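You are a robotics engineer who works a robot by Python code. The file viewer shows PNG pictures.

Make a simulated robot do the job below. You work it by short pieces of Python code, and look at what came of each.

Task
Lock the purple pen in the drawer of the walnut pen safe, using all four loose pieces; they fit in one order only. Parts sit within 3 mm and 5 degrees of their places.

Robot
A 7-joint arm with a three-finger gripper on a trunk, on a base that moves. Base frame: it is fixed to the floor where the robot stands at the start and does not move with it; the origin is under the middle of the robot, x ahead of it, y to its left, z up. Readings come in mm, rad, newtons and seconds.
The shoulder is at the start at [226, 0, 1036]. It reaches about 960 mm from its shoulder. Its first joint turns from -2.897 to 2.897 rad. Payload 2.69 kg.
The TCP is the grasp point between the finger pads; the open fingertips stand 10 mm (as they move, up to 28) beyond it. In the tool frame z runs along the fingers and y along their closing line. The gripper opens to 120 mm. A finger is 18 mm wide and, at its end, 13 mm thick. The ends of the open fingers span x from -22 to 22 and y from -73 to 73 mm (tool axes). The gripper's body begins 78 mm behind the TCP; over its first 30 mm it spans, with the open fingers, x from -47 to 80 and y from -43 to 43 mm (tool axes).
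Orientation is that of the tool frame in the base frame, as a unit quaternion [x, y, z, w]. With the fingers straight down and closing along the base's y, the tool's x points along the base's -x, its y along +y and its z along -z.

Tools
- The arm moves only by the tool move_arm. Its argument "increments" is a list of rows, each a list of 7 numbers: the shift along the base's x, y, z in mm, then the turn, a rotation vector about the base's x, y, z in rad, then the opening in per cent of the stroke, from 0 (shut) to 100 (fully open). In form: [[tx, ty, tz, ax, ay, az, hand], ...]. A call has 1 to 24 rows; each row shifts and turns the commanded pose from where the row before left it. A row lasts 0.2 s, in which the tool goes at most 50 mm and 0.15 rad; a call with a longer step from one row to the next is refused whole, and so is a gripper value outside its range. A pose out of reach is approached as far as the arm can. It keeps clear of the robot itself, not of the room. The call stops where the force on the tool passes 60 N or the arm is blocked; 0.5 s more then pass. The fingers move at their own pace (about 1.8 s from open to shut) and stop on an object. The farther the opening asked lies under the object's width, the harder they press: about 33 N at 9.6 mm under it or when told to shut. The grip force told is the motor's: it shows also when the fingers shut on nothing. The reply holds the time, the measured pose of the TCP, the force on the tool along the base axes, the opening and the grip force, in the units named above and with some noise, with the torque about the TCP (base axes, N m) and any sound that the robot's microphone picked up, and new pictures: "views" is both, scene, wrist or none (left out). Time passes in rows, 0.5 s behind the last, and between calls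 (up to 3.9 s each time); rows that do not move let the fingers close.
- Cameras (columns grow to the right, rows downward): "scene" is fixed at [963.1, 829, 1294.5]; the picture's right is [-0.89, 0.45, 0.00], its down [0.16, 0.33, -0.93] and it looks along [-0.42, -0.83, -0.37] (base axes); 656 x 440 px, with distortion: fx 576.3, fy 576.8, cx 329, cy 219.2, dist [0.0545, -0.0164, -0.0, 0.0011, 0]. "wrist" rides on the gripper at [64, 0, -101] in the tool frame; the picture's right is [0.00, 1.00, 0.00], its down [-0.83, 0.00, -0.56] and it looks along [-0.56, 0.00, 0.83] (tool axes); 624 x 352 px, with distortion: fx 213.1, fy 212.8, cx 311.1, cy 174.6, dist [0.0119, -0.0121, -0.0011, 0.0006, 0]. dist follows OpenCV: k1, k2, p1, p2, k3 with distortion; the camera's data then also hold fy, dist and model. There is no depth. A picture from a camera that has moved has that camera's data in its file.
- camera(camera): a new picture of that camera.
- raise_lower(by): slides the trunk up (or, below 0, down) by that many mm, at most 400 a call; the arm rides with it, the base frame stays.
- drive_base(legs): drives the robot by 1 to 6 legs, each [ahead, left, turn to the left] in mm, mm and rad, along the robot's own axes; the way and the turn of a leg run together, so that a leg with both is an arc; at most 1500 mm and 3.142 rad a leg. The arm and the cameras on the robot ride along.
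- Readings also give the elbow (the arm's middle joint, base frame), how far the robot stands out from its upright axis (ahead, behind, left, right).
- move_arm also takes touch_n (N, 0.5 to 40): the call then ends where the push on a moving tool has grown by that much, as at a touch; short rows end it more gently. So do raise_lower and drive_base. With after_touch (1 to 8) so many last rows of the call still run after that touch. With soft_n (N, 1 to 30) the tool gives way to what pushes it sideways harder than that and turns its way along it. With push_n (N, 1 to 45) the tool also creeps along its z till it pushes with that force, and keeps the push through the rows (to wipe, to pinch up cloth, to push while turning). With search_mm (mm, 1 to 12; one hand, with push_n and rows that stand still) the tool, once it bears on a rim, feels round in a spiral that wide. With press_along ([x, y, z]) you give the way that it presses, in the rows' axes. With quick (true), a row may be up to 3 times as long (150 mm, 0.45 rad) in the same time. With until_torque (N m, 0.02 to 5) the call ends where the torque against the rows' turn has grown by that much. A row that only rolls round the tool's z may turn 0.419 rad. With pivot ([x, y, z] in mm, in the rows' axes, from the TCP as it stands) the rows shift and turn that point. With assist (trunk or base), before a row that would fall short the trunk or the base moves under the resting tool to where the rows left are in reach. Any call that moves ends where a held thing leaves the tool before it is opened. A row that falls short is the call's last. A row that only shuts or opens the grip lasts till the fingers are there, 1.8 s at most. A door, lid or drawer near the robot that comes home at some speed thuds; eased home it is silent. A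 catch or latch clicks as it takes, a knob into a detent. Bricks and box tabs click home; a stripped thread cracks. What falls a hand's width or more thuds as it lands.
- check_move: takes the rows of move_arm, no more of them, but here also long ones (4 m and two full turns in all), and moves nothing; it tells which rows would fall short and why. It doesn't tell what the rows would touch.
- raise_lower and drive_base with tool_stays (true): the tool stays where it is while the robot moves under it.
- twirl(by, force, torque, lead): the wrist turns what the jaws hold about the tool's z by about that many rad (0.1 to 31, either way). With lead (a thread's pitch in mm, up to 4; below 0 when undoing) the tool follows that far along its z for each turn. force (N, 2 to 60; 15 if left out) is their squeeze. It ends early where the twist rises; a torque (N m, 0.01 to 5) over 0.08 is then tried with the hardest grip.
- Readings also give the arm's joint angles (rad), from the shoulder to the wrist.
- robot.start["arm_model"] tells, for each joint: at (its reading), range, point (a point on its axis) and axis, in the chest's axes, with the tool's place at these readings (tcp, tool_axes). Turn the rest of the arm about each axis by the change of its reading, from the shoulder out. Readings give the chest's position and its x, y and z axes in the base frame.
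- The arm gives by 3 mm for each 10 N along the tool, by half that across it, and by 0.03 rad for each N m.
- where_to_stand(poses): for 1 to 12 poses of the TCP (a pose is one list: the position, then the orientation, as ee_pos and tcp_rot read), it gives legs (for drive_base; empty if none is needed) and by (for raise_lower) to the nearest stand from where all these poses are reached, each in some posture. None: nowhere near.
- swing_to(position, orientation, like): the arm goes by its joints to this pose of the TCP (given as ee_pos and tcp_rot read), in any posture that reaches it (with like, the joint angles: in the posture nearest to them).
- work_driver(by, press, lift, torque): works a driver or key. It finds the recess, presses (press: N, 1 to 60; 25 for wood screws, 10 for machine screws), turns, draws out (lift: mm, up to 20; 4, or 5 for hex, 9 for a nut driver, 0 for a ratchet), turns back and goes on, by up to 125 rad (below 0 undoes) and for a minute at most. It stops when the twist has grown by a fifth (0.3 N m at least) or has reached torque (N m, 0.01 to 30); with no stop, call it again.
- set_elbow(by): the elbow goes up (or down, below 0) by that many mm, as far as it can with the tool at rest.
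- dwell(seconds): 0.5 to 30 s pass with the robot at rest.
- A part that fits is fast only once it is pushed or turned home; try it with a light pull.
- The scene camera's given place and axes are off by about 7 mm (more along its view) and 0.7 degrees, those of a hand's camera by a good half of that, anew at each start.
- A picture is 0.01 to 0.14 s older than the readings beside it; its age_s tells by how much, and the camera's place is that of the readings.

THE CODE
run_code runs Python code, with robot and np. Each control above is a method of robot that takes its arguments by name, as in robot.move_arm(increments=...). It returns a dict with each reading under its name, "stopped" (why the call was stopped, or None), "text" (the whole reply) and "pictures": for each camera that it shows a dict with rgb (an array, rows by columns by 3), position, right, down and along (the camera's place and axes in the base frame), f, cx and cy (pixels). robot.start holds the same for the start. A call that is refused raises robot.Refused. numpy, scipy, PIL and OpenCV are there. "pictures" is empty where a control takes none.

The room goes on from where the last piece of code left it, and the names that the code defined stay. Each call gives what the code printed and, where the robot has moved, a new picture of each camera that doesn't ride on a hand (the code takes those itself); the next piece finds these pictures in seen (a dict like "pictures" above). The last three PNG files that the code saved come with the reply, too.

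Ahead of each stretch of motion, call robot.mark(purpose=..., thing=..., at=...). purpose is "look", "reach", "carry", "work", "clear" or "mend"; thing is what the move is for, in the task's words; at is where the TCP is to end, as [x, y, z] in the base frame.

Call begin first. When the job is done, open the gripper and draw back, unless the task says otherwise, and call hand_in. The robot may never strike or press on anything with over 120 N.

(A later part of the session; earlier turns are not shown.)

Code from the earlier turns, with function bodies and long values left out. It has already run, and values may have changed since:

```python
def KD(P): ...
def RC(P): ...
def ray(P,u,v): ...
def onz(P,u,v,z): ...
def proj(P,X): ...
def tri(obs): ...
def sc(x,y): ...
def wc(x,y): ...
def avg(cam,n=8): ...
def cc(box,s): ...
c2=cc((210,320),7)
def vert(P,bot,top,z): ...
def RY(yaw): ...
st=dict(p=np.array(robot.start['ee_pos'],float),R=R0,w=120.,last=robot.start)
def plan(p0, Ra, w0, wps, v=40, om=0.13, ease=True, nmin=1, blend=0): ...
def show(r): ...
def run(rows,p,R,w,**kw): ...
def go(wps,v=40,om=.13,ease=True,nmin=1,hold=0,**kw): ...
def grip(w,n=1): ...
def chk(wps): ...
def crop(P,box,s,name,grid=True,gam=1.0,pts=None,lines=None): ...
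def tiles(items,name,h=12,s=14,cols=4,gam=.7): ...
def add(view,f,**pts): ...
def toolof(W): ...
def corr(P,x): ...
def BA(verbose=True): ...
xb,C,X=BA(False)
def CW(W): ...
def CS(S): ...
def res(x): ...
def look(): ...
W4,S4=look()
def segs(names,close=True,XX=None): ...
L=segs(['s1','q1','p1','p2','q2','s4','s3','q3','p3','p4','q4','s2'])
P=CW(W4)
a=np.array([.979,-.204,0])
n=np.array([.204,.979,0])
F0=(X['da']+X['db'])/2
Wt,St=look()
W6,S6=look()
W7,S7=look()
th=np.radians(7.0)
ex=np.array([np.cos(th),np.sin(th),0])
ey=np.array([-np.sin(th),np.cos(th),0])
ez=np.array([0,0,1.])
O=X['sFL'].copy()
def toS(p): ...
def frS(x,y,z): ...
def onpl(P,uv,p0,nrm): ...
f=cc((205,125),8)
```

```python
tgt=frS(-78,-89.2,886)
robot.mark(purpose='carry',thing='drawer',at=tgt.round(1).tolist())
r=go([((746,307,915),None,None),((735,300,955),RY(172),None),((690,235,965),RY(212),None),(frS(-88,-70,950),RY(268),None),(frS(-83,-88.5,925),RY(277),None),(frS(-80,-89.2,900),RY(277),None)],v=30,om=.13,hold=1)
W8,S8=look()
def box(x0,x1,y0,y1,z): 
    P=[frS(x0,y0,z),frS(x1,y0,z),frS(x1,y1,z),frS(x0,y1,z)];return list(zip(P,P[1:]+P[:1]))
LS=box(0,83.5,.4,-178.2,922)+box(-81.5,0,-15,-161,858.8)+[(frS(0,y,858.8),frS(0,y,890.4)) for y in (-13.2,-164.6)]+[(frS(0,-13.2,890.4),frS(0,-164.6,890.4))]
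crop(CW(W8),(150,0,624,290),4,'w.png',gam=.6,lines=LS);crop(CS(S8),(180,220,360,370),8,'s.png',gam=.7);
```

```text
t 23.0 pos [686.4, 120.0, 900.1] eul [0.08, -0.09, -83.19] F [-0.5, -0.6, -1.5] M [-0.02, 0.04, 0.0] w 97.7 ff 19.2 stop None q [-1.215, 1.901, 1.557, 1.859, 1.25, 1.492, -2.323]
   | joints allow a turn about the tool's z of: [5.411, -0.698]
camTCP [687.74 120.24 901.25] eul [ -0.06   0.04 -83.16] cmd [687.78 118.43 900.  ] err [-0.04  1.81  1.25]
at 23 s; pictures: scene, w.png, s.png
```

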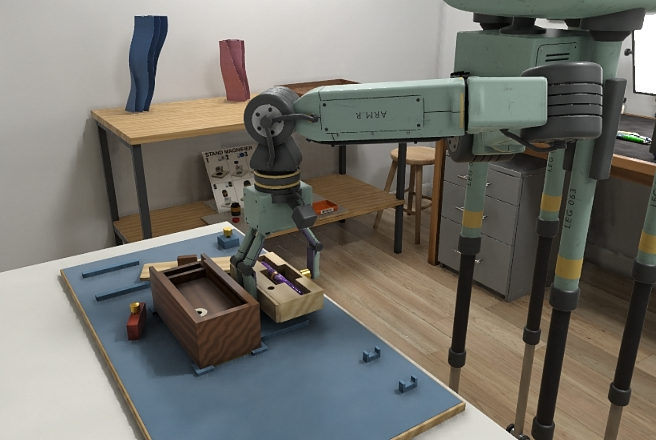

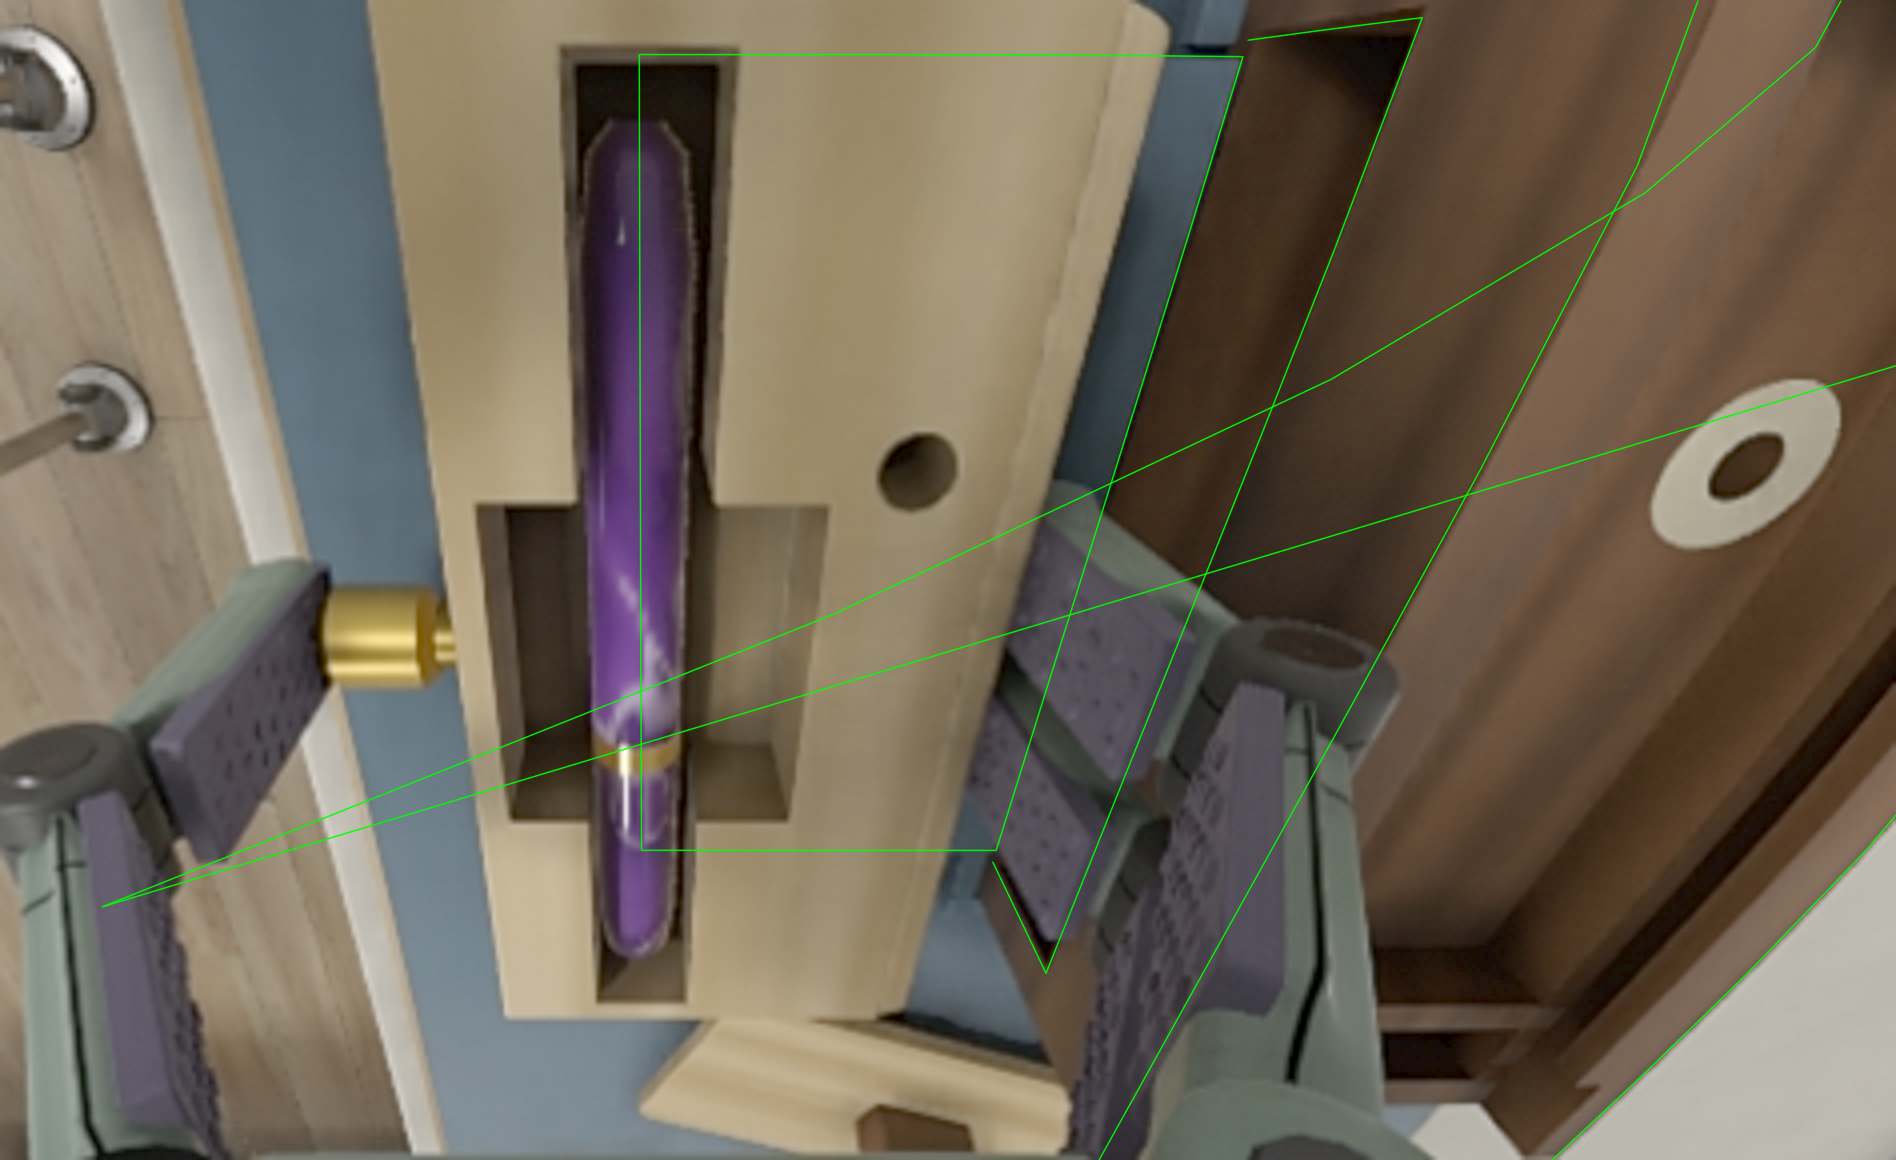

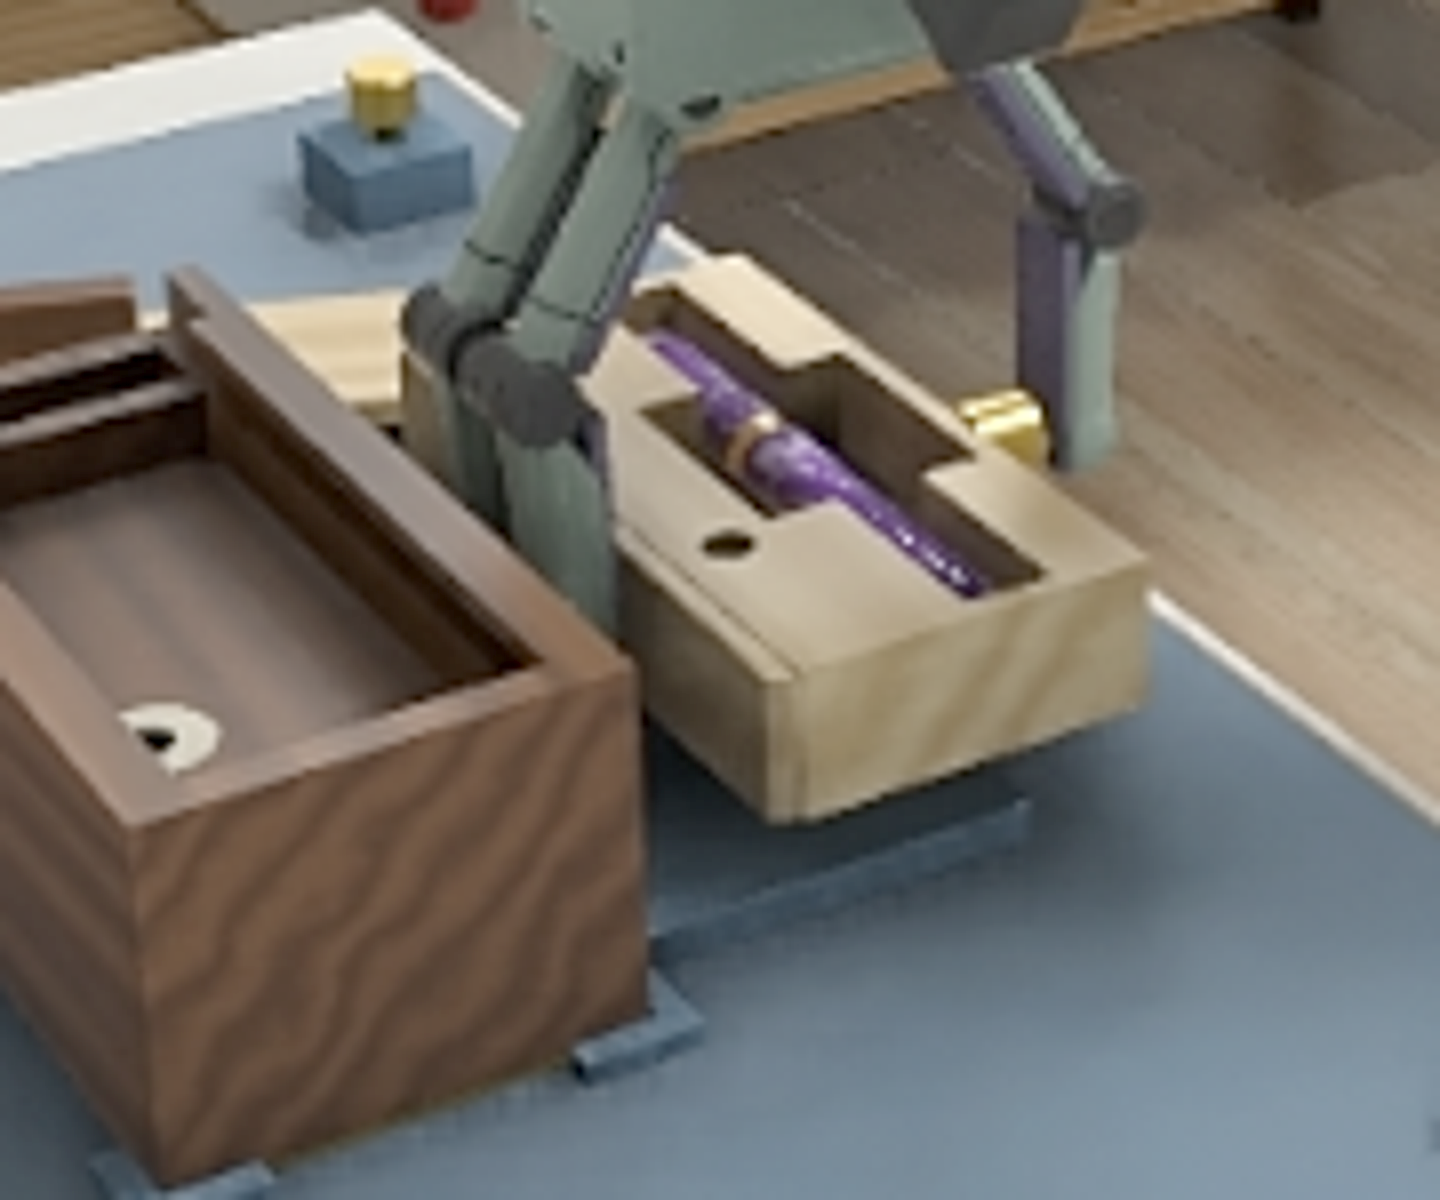

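```python
P=CW(W8);f=cc((150,0),4)
for nm,p,z in [('dhole',(918,472),902.2),('shole',(1746,466),898.6),('farfront',(507,1019),902.2),('farnose',(880,1017),902.2),('s',(560,44),902.2),('s',(740,47),902.2),('s',(597,1003),902.2),('s',(686,1003),902.2),('frontnear',(368,2),902.2)]:
    print(nm,toS(onz(P,*f(*p),z)))
for p in [(1248,37),(1418,36),(1047,968)]: print(toS(onpl(P,f(*p),O,ex)))
print('apron',toS(onz(P,*f(1240,55),858.8)),toS(onz(P,*f(1115,480),858.8)))
g=cc((180,220),8);print('dhole tri',toS(tri([(P,*f(918,472)),(CS(S8),*g(728,544))])[0]),'shole',toS(tri([(P,*f(1746,466)),(CS(S8),*g(156,738))])[0]))
print('tool',toS(toolof(W8)[0]))
```

```text
dhole [-47.82 -57.59 902.2 ]
shole [ 58.24 -57.66 898.6 ]
farfront [-106.69 -163.15  902.2 ]
farnose [ -36.3  -162.54  902.2 ]
s [-88.62 -16.79 902.2 ]
s [-71.77 -17.01 902.2 ]
s [ -89.53 -158.4   902.2 ]
s [ -72.98 -158.4   902.2 ]
frontnear [-106.04  -13.71  902.2 ]
[  0.   -12.9  858.75]
[  0.   -14.84 890.86]
[   0.   -163.27  890.27]
apron [ -0.38 -14.87 858.8 ] [  0.61 -73.79 858.8 ]
dhole tri [-47.43 -57.97 901.8 ] shole [ 58.37 -57.86 898.8 ]
tool [-79.82 -87.4  901.25]
at 23 s; pictures: none, as the robot has not moved
```

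```python
p=st['p']+2*ex-.3*ey
r=go([(p+[0,0,-6],RY(277.3),None),(p+[0,0,-15],None,None)],v=4.5,touch_n=4)
W9,S9=look()
print('tool',toS(toolof(W9)[0]))
crop(CW(W9),(150,0,624,290),4,'w.png',gam=.6);crop(CS(S9),(180,220,360,370),8,'s.png',gam=.7);
```

```text
t 25.0 pos [692.2, 120.3, 887.8] eul [-0.08, 0.09, -82.62] F [-0.1, -0.2, -2.6] M [0.01, 0.01, 0.04] w 97.7 ff 19.4 stop stopped in row 5: the force on the tool changed by as much as was asked; the commanded pose now lies on the row's line, as far along as the tool got q [-1.199, 1.887, 1.583, 1.854, 1.269, 1.475, -2.335]
   | joints allow a turn about the tool's z of: [5.411, -0.698] | stopped in row 5: the force on the tool changed by as much as was asked; the commanded pose now lies on the row's line, as far along as the tool got
camTCP [691.91 117.81 888.08] eul [ -0.13   0.1  -82.62] cmd [692.2 120.3 887.8] err [-0.29 -2.49  0.28]
tool [-75.98 -90.32 888.08]
at 25 s; pictures: scene, w.png, s.png
```

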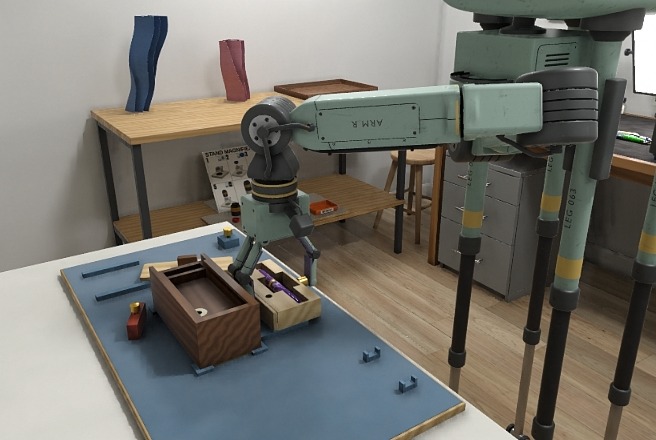

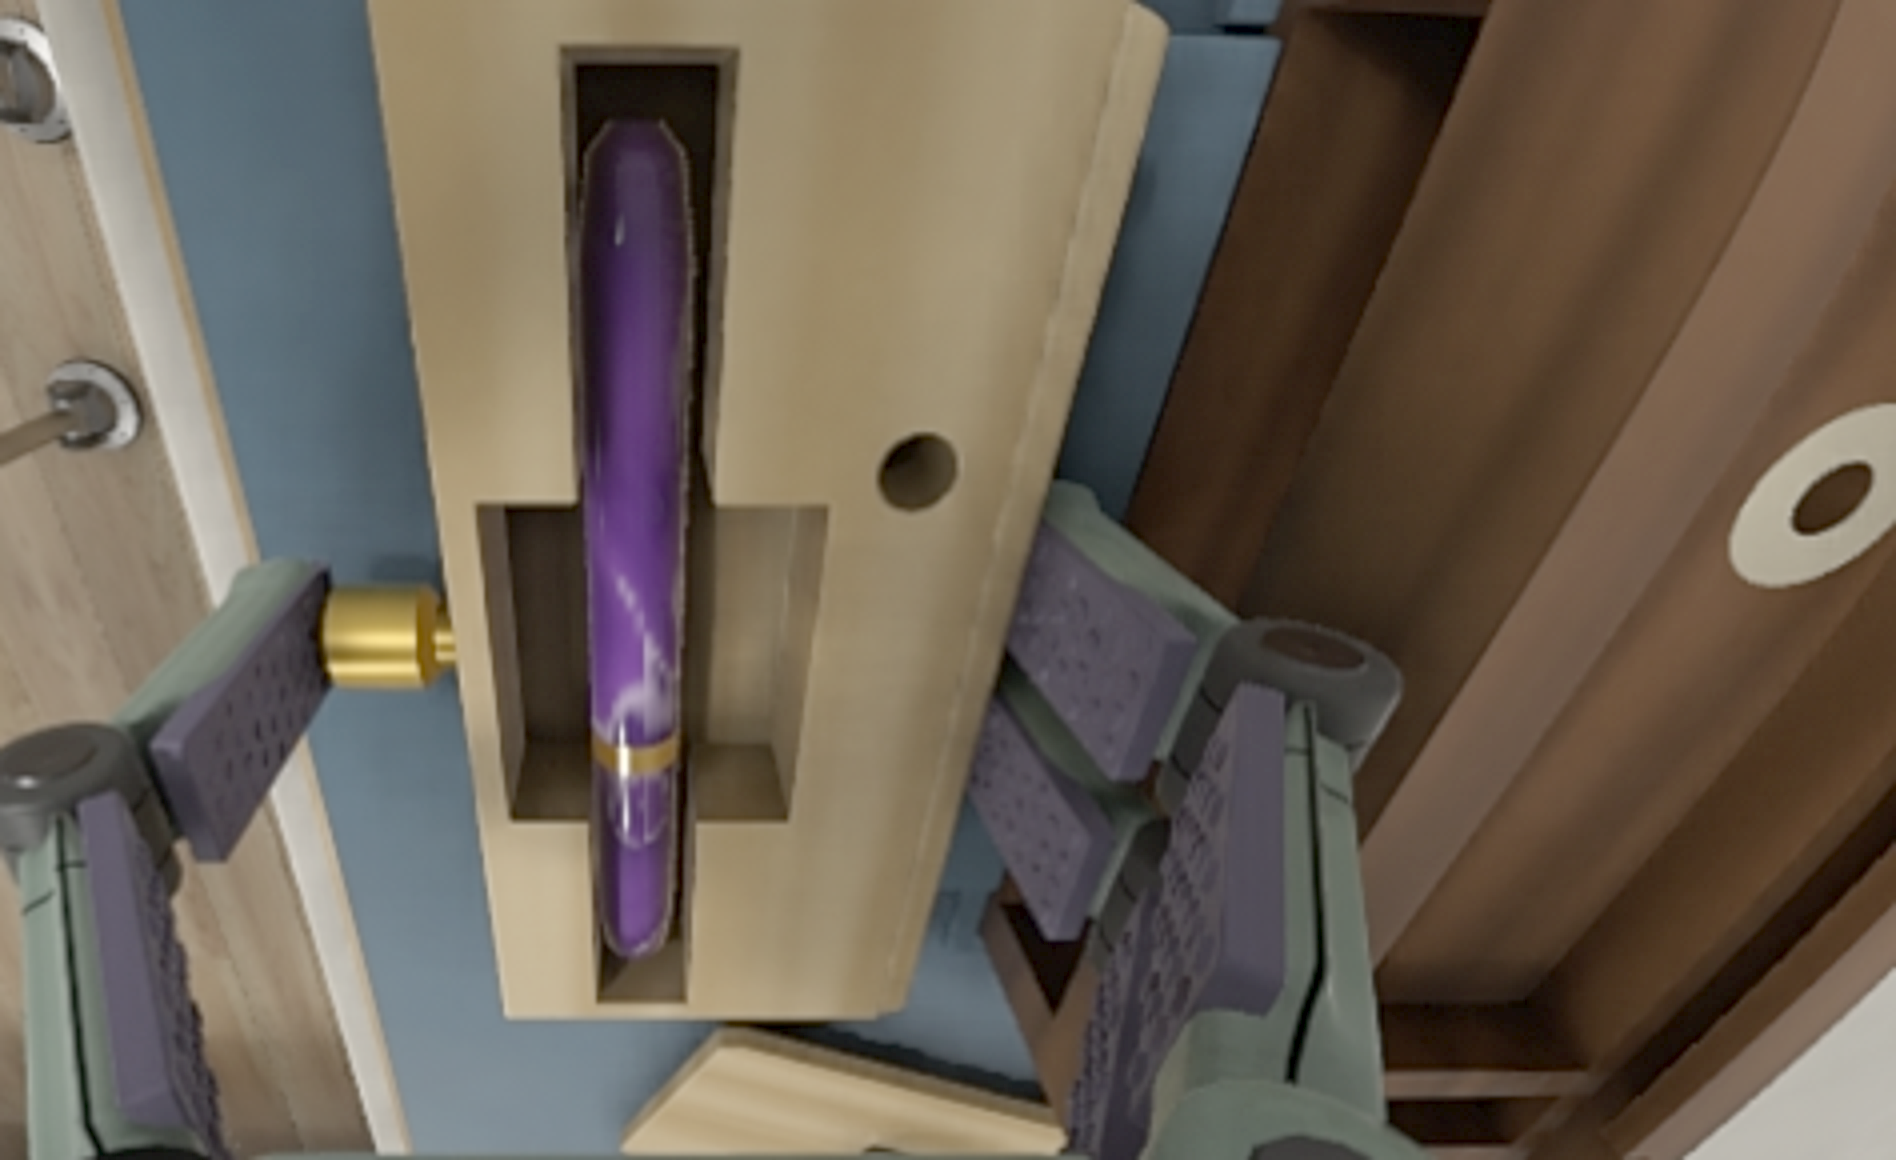

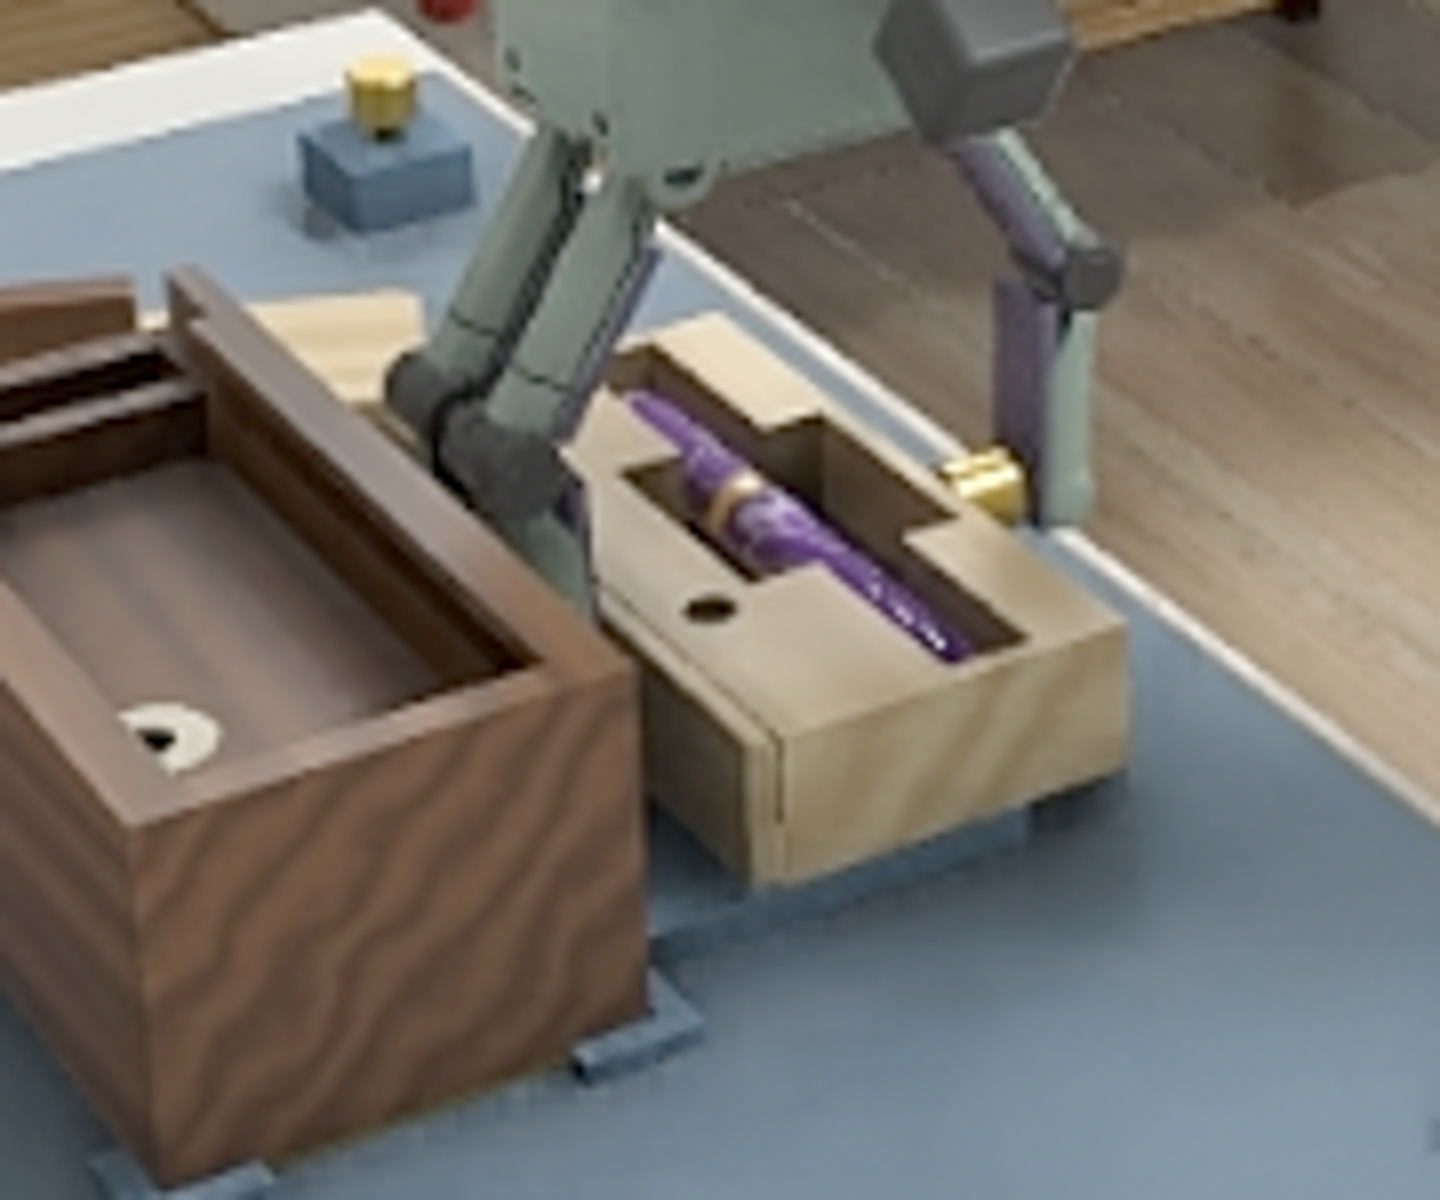

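```python
P=CW(W9);f=cc((150,0),4)
for nm,p,z in [('dhole',(918,472),889),('shole',(1832,498),898.6),('farfront',(507,1019),889),('s',(560,44),889),('s',(740,47),889),('s',(597,1003),889),('s',(686,1003),889),('frontnear',(368,2),889)]:
    print(nm,toS(onz(P,*f(*p),z)))
for p in [(1300,10),(1483,16),(1055,1016)]: print(toS(onpl(P,f(*p),O,ex)))
print('apron',toS(onz(P,*f(1280,39),858.8)),toS(onz(P,*f(1127,520),858.8)))
print('dhole scene',toS(onz(CS(S9),*g(710,608),889)),toS(onz(CS(S8),*g(728,544),902)))
```

```text
dhole [-44.25 -60.22 889.  ]
shole [ 57.7  -58.39 898.6 ]
farfront [-102.12 -166.29  889.  ]
s [-85.45 -19.79 889.  ]
s [-68.59 -19.85 889.  ]
s [ -85.01 -161.36  889.  ]
s [ -68.47 -161.18  889.  ]
frontnear [-102.93  -16.87  889.  ]
[ -0.   -13.49 860.5 ]
[ -0.   -16.27 889.69]
[   0.   -162.49  890.26]
apron [ -0.29 -16.18 858.8 ] [  0.79 -77.94 858.8 ]
dhole scene [-44.3  -60.62 889.  ] [-47.16 -58.13 902.  ]
at 25 s; pictures: none, as the robot has not moved
```

```python
st['p']=frS(-78,-89.5,887);st['R']=RY(277.3)
r=go([(st['p']-.8*ex+.9*ey-.6*ez,RY(277.1),None)],ease=False)
robot.mark(purpose='clear',thing='drawer',at=frS(-80,-88.7,925).round(1).tolist())
r=grip(103,1)
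Wt,St=look()
crop(CW(Wt),(150,0,624,290),4,'w.png',gam=.6);
```

```text
t 25.5 pos [690.5, 121.0, 887.3] eul [0.09, 0.08, -82.62] F [-0.3, -0.2, -1.8] M [-0.01, 0.03, 0.01] w 97.7 ff 19.8 stop None q [-1.206, 1.887, 1.581, 1.861, 1.271, 1.473, -2.335]
   | joints allow a turn about the tool's z of: [5.236, -0.698]
t 26.1 pos [690.6, 121.1, 887.4] eul [0.01, 0.16, -82.62] F [0.0, -0.2, 0.3] M [0.01, -0.01, -0.02] w 103.2 ff 0.1 stop None q [-1.204, 1.888, 1.581, 1.859, 1.269, 1.473, -2.335]
   | mean force: [0.17, 0.14, -0.27] | joints allow a turn about the tool's z of: [5.236, -0.698]
camTCP [690.59 121.71 888.68] eul [  0.02   0.19 -82.59] cmd [688.9  119.18 886.4 ] err [1.69 2.53 2.28]
at 26 s; pictures: scene, w.png
```

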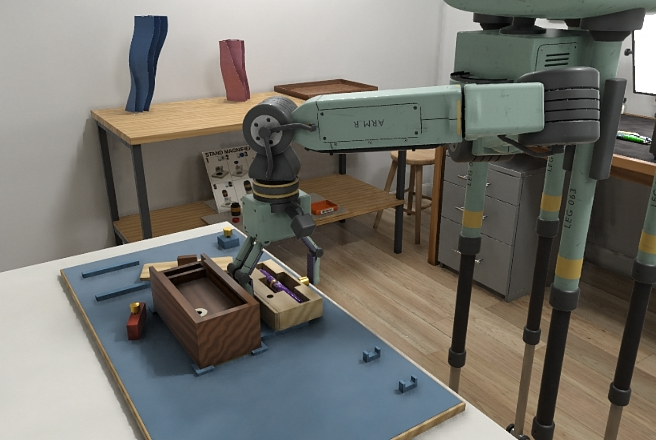

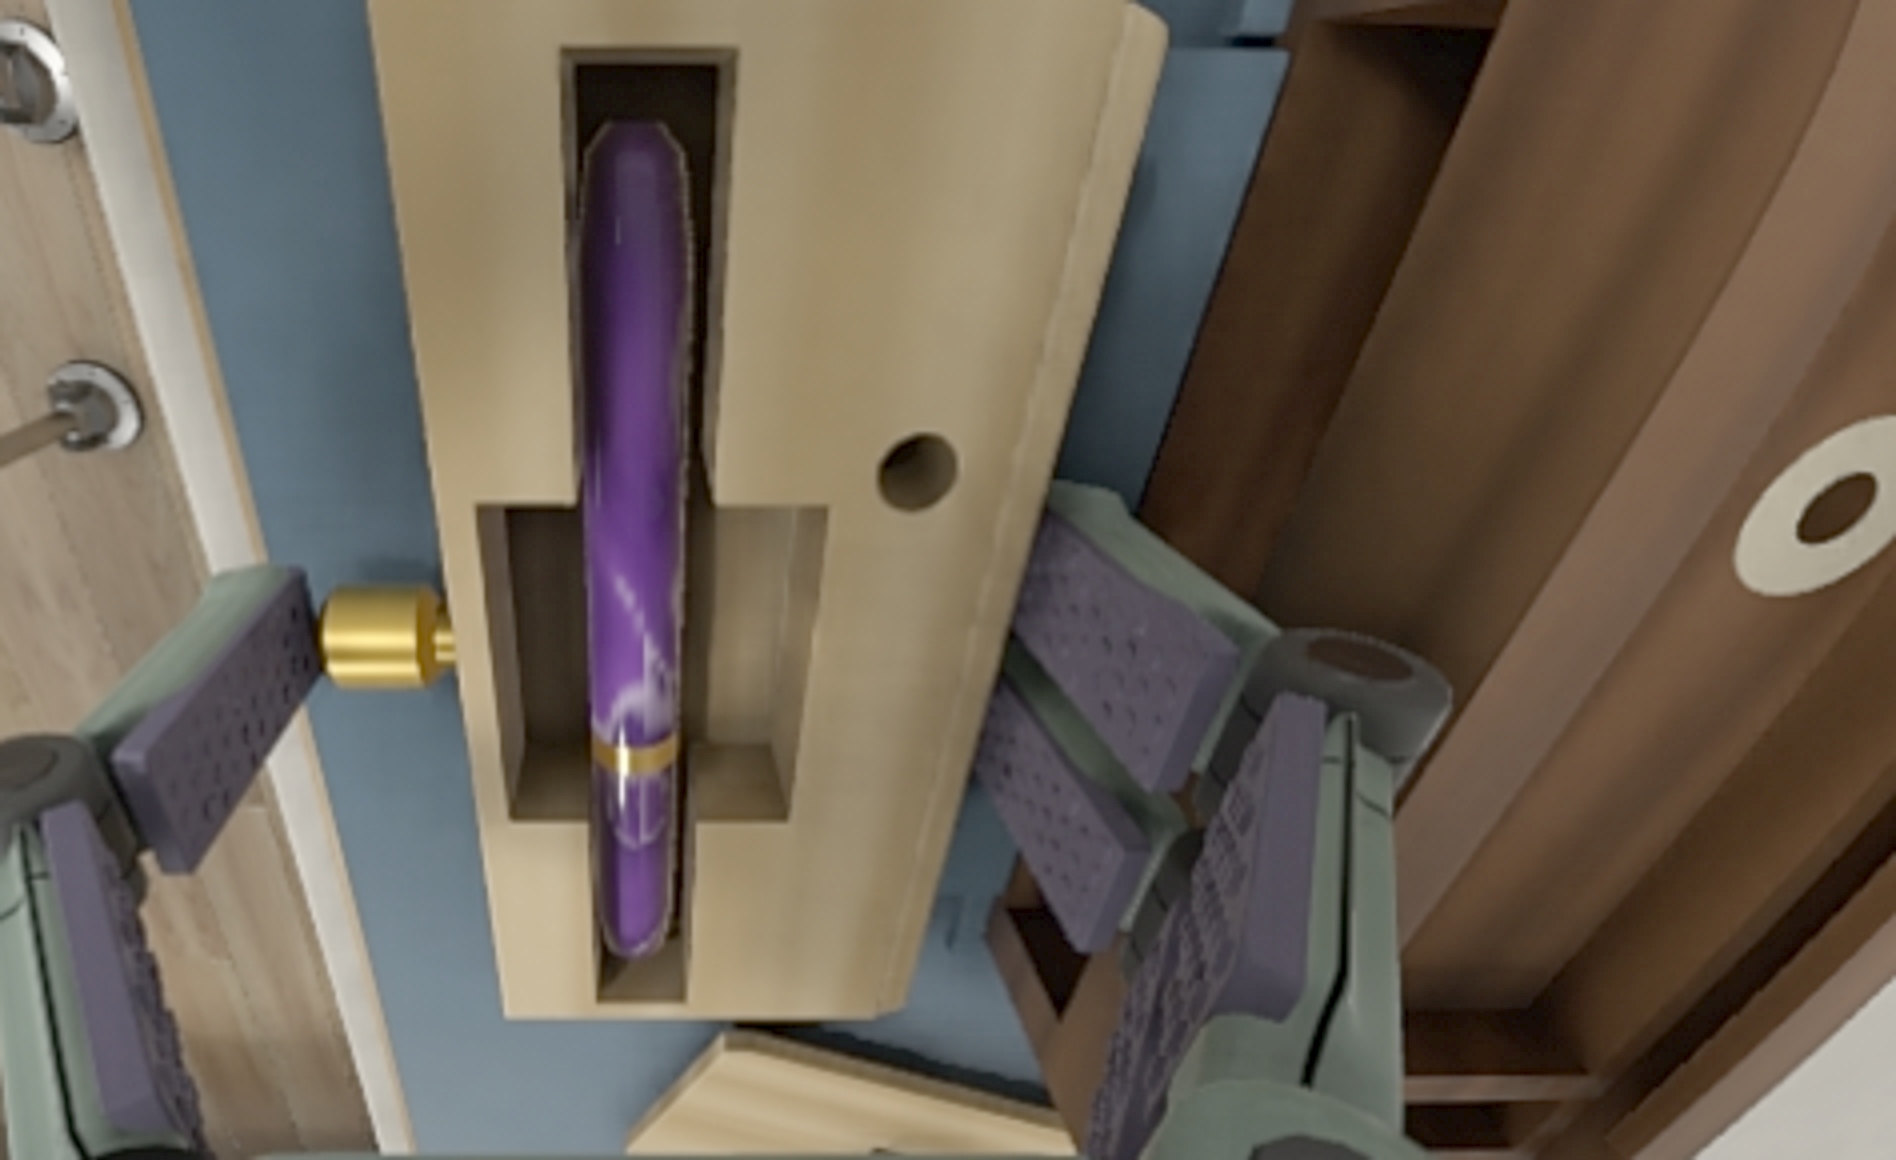

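```python
robot.mark(purpose='reach',thing='drawer knob',at=frS(-160,-88.7,897).round(1).tolist())
rows1,p,R,w=plan(st['p'],st['R'],103,[(frS(-79.3,-88.6,915),None,103)],v=14,ease=False)
rows2,p,R,w=plan(p,R,103,[(frS(-92,-88.6,928),None,None),(frS(-150,-88.7,927),RY(277),None),(frS(-161,-88.7,917),None,None)],v=12,ease=False)
for q in rows2:q[6]=26/1.2
r=run(rows1+rows2,p,R,26)
if r['width']<30: r=go([(frS(-161,-88.7,897),None,None)],v=12)
Wa,Sa=look()
print('tool',toS(toolof(Wa)[0]),toS(r['ee_pos']))
crop(CW(Wa),(200,0,624,290),4,'w.png',gam=.6);crop(CS(Sa),(200,220,380,370),8,'s.png',gam=.7);
```

```text
t 28.8 pos [607.3, 110.6, 918.2] eul [0.25, 0.07, -82.78] F [0.3, 0.7, -0.3] M [-0.04, 0.0, 0.01] w 25.6 ff 0.1 stop None q [-1.396, 1.885, 1.412, 2.117, 1.223, 1.536, -2.438]
   | joints allow a turn about the tool's z of: [5.411, -0.524]
t 29.8 pos [609.5, 108.2, 898.6] eul [0.09, 0.08, -82.78] F [0.0, 0.9, 0.0] M [-0.02, -0.01, -0.02] w 25.6 ff 0.0 stop None q [-1.388, 1.868, 1.456, 2.136, 1.26, 1.506, -2.452]
   | joints allow a turn about the tool's z of: [5.411, -0.524]
camTCP [607.18 108.09 897.85] eul [  0.     0.13 -82.67] cmd [607.32 109.06 897.  ] err [-0.14 -0.97  0.85]
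tool [-161.26  -89.65  897.85] [-158.94  -89.82  898.6 ]
at 30 s; pictures: scene, w.png, s.png
```

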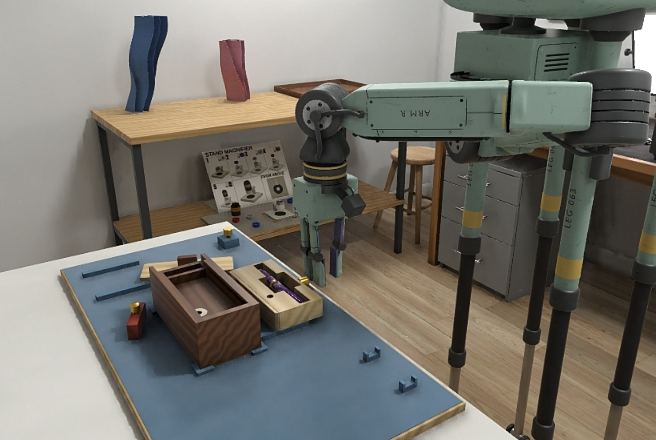

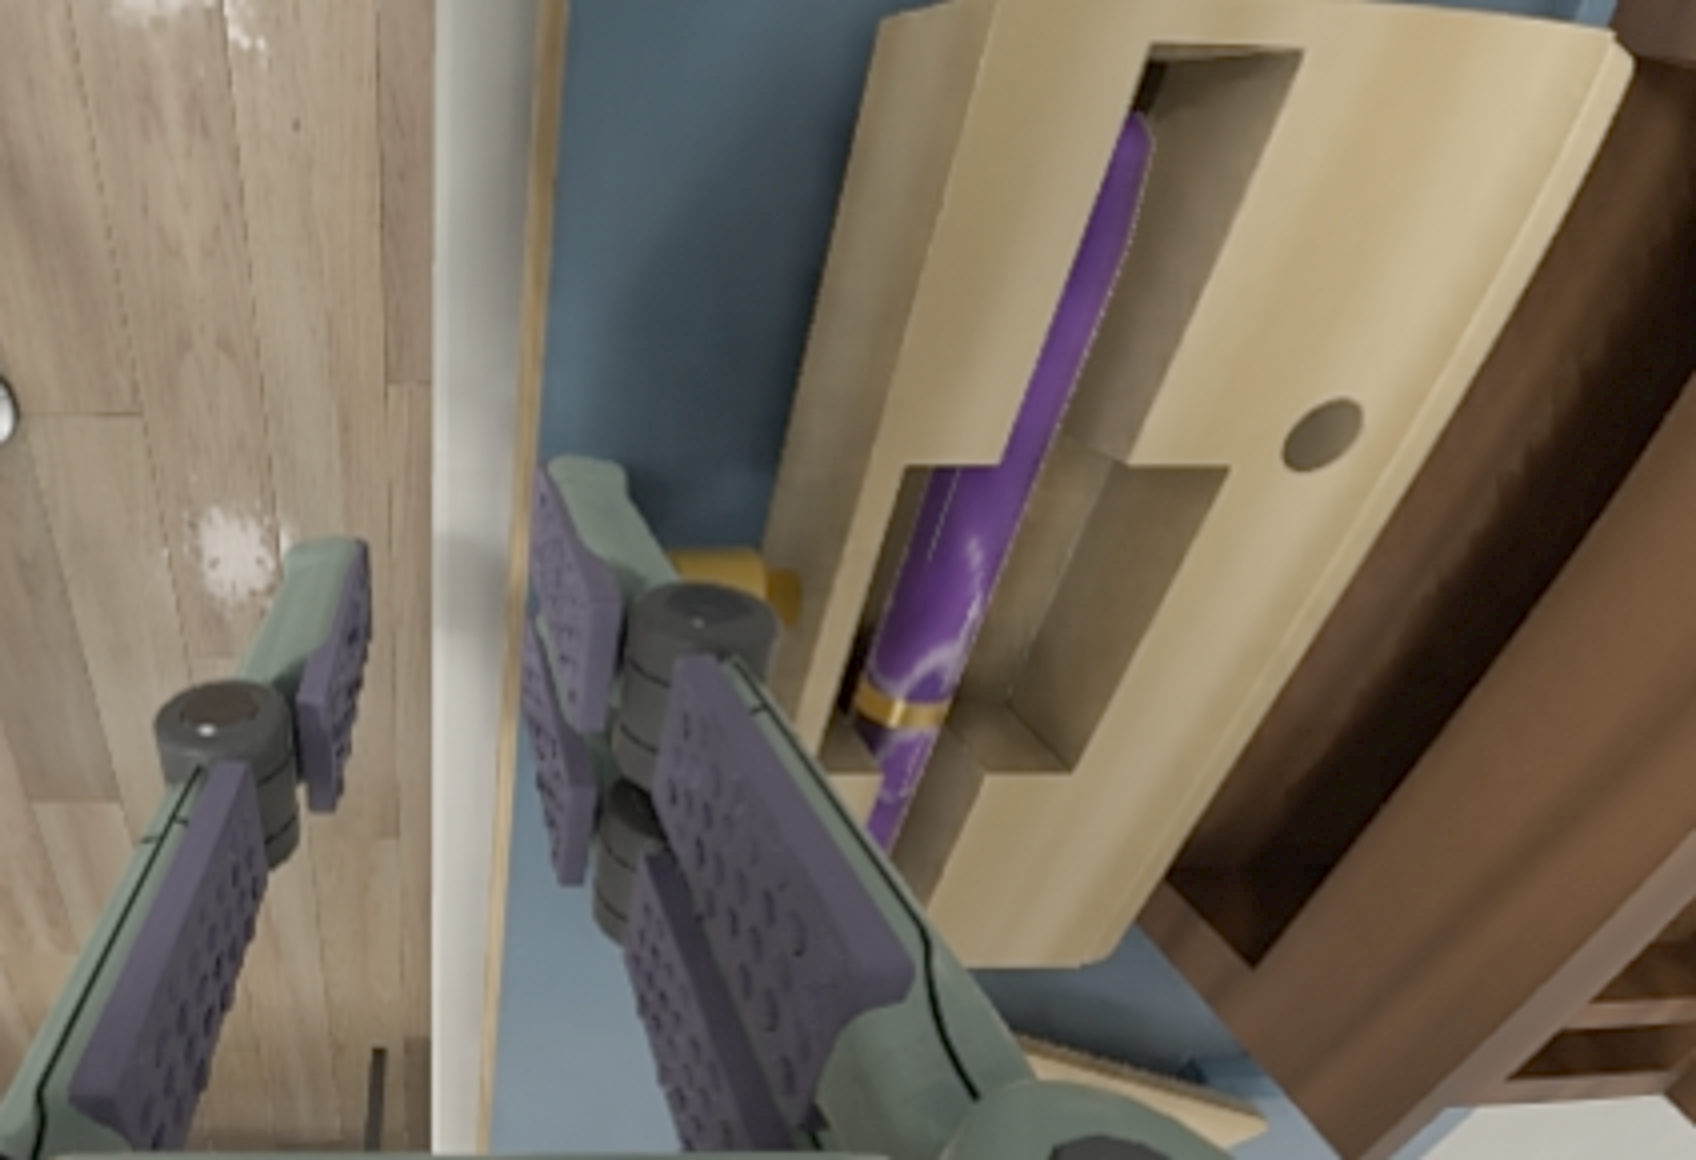

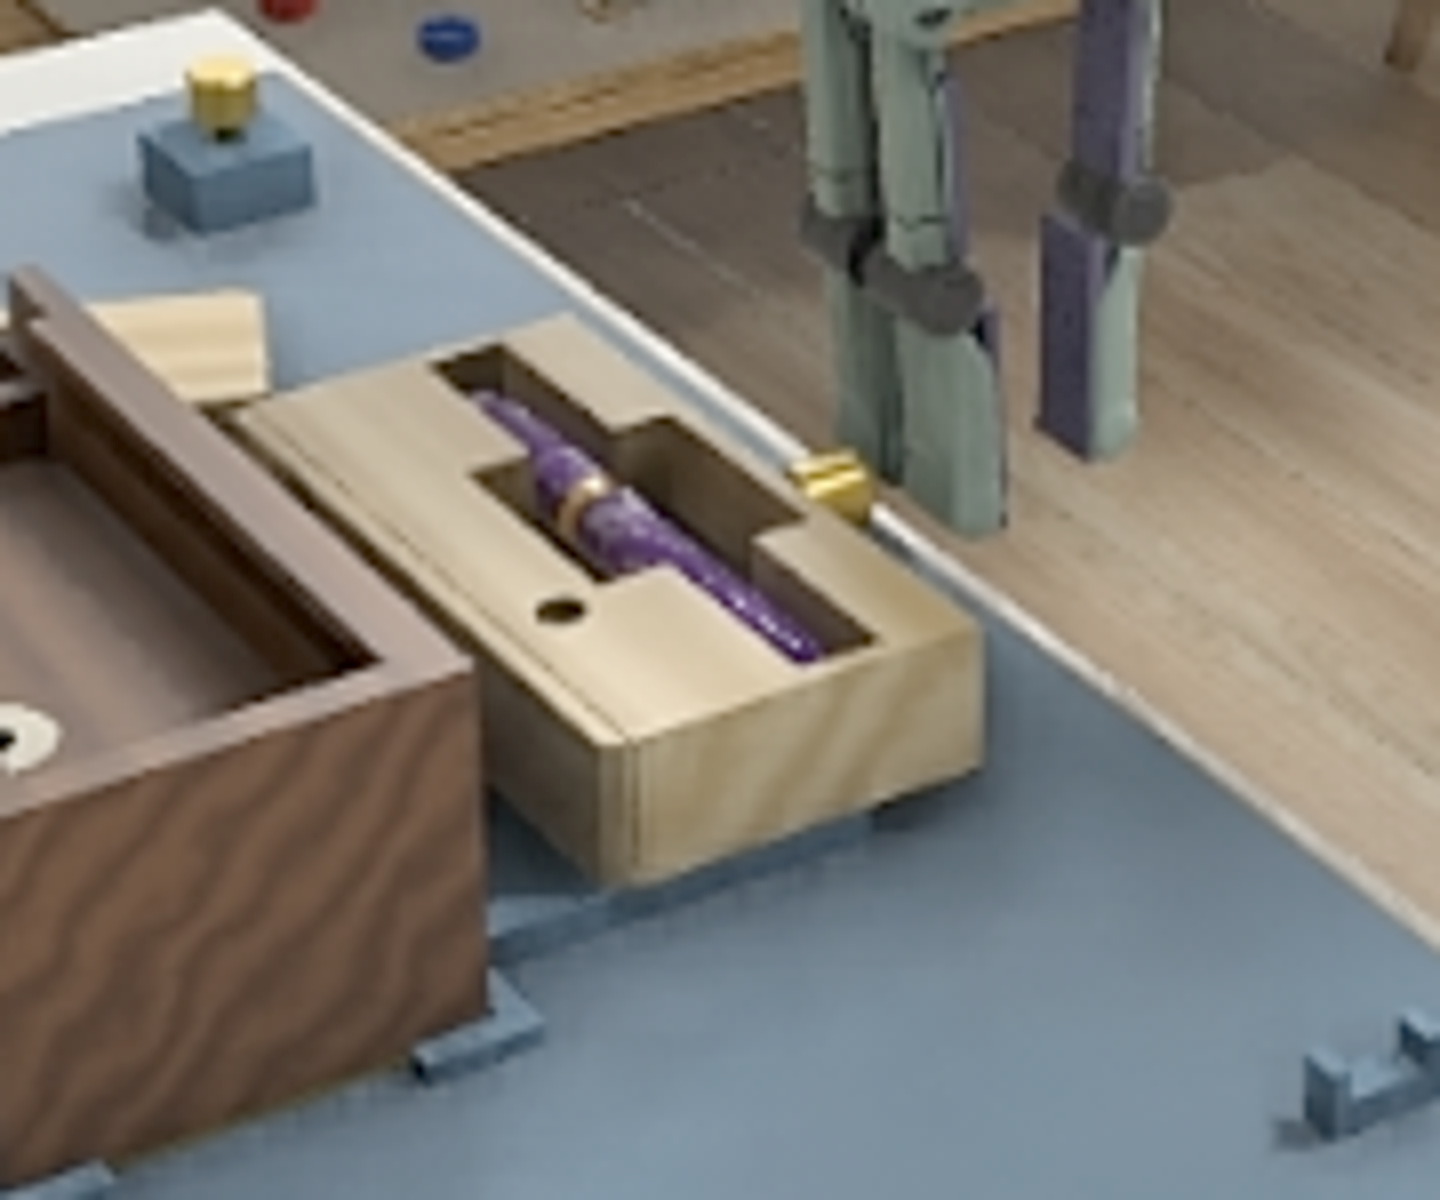

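```python
robot.mark(purpose='work',thing='drawer',at=frS(-49,-88.5,897).round(1).tolist())
r=go([(frS(-44,-88.5,897),None,None)],v=5.6,touch_n=7)
Wb,Sb=look()
print('tool',toS(toolof(Wb)[0]),toS(r['ee_pos']))
crop(CW(Wb),(200,0,624,290),4,'w.png',gam=.6);crop(CS(Sb),(170,220,350,370),8,'s.png',gam=.7);
```

```text
t 35.3 pos [722.2, 124.4, 898.3] eul [-0.31, 0.18, -82.87] F [-4.6, 0.5, 0.5] M [0.01, 0.06, -0.02] w 25.2 ff 0.0 stop None q [-1.126, 1.836, 1.553, 1.721, 1.306, 1.552, -2.288]
   | joints allow a turn about the tool's z of: [5.236, -0.873]
camTCP [723.01 124.49 897.59] eul [ -0.18   0.18 -82.97] cmd [723.43 123.52 897.  ] err [-0.42  0.98  0.59]
tool [-44.3  -87.48 897.59] [-45.11 -87.47 898.3 ]
at 35 s; pictures: scene, w.png, s.png
```

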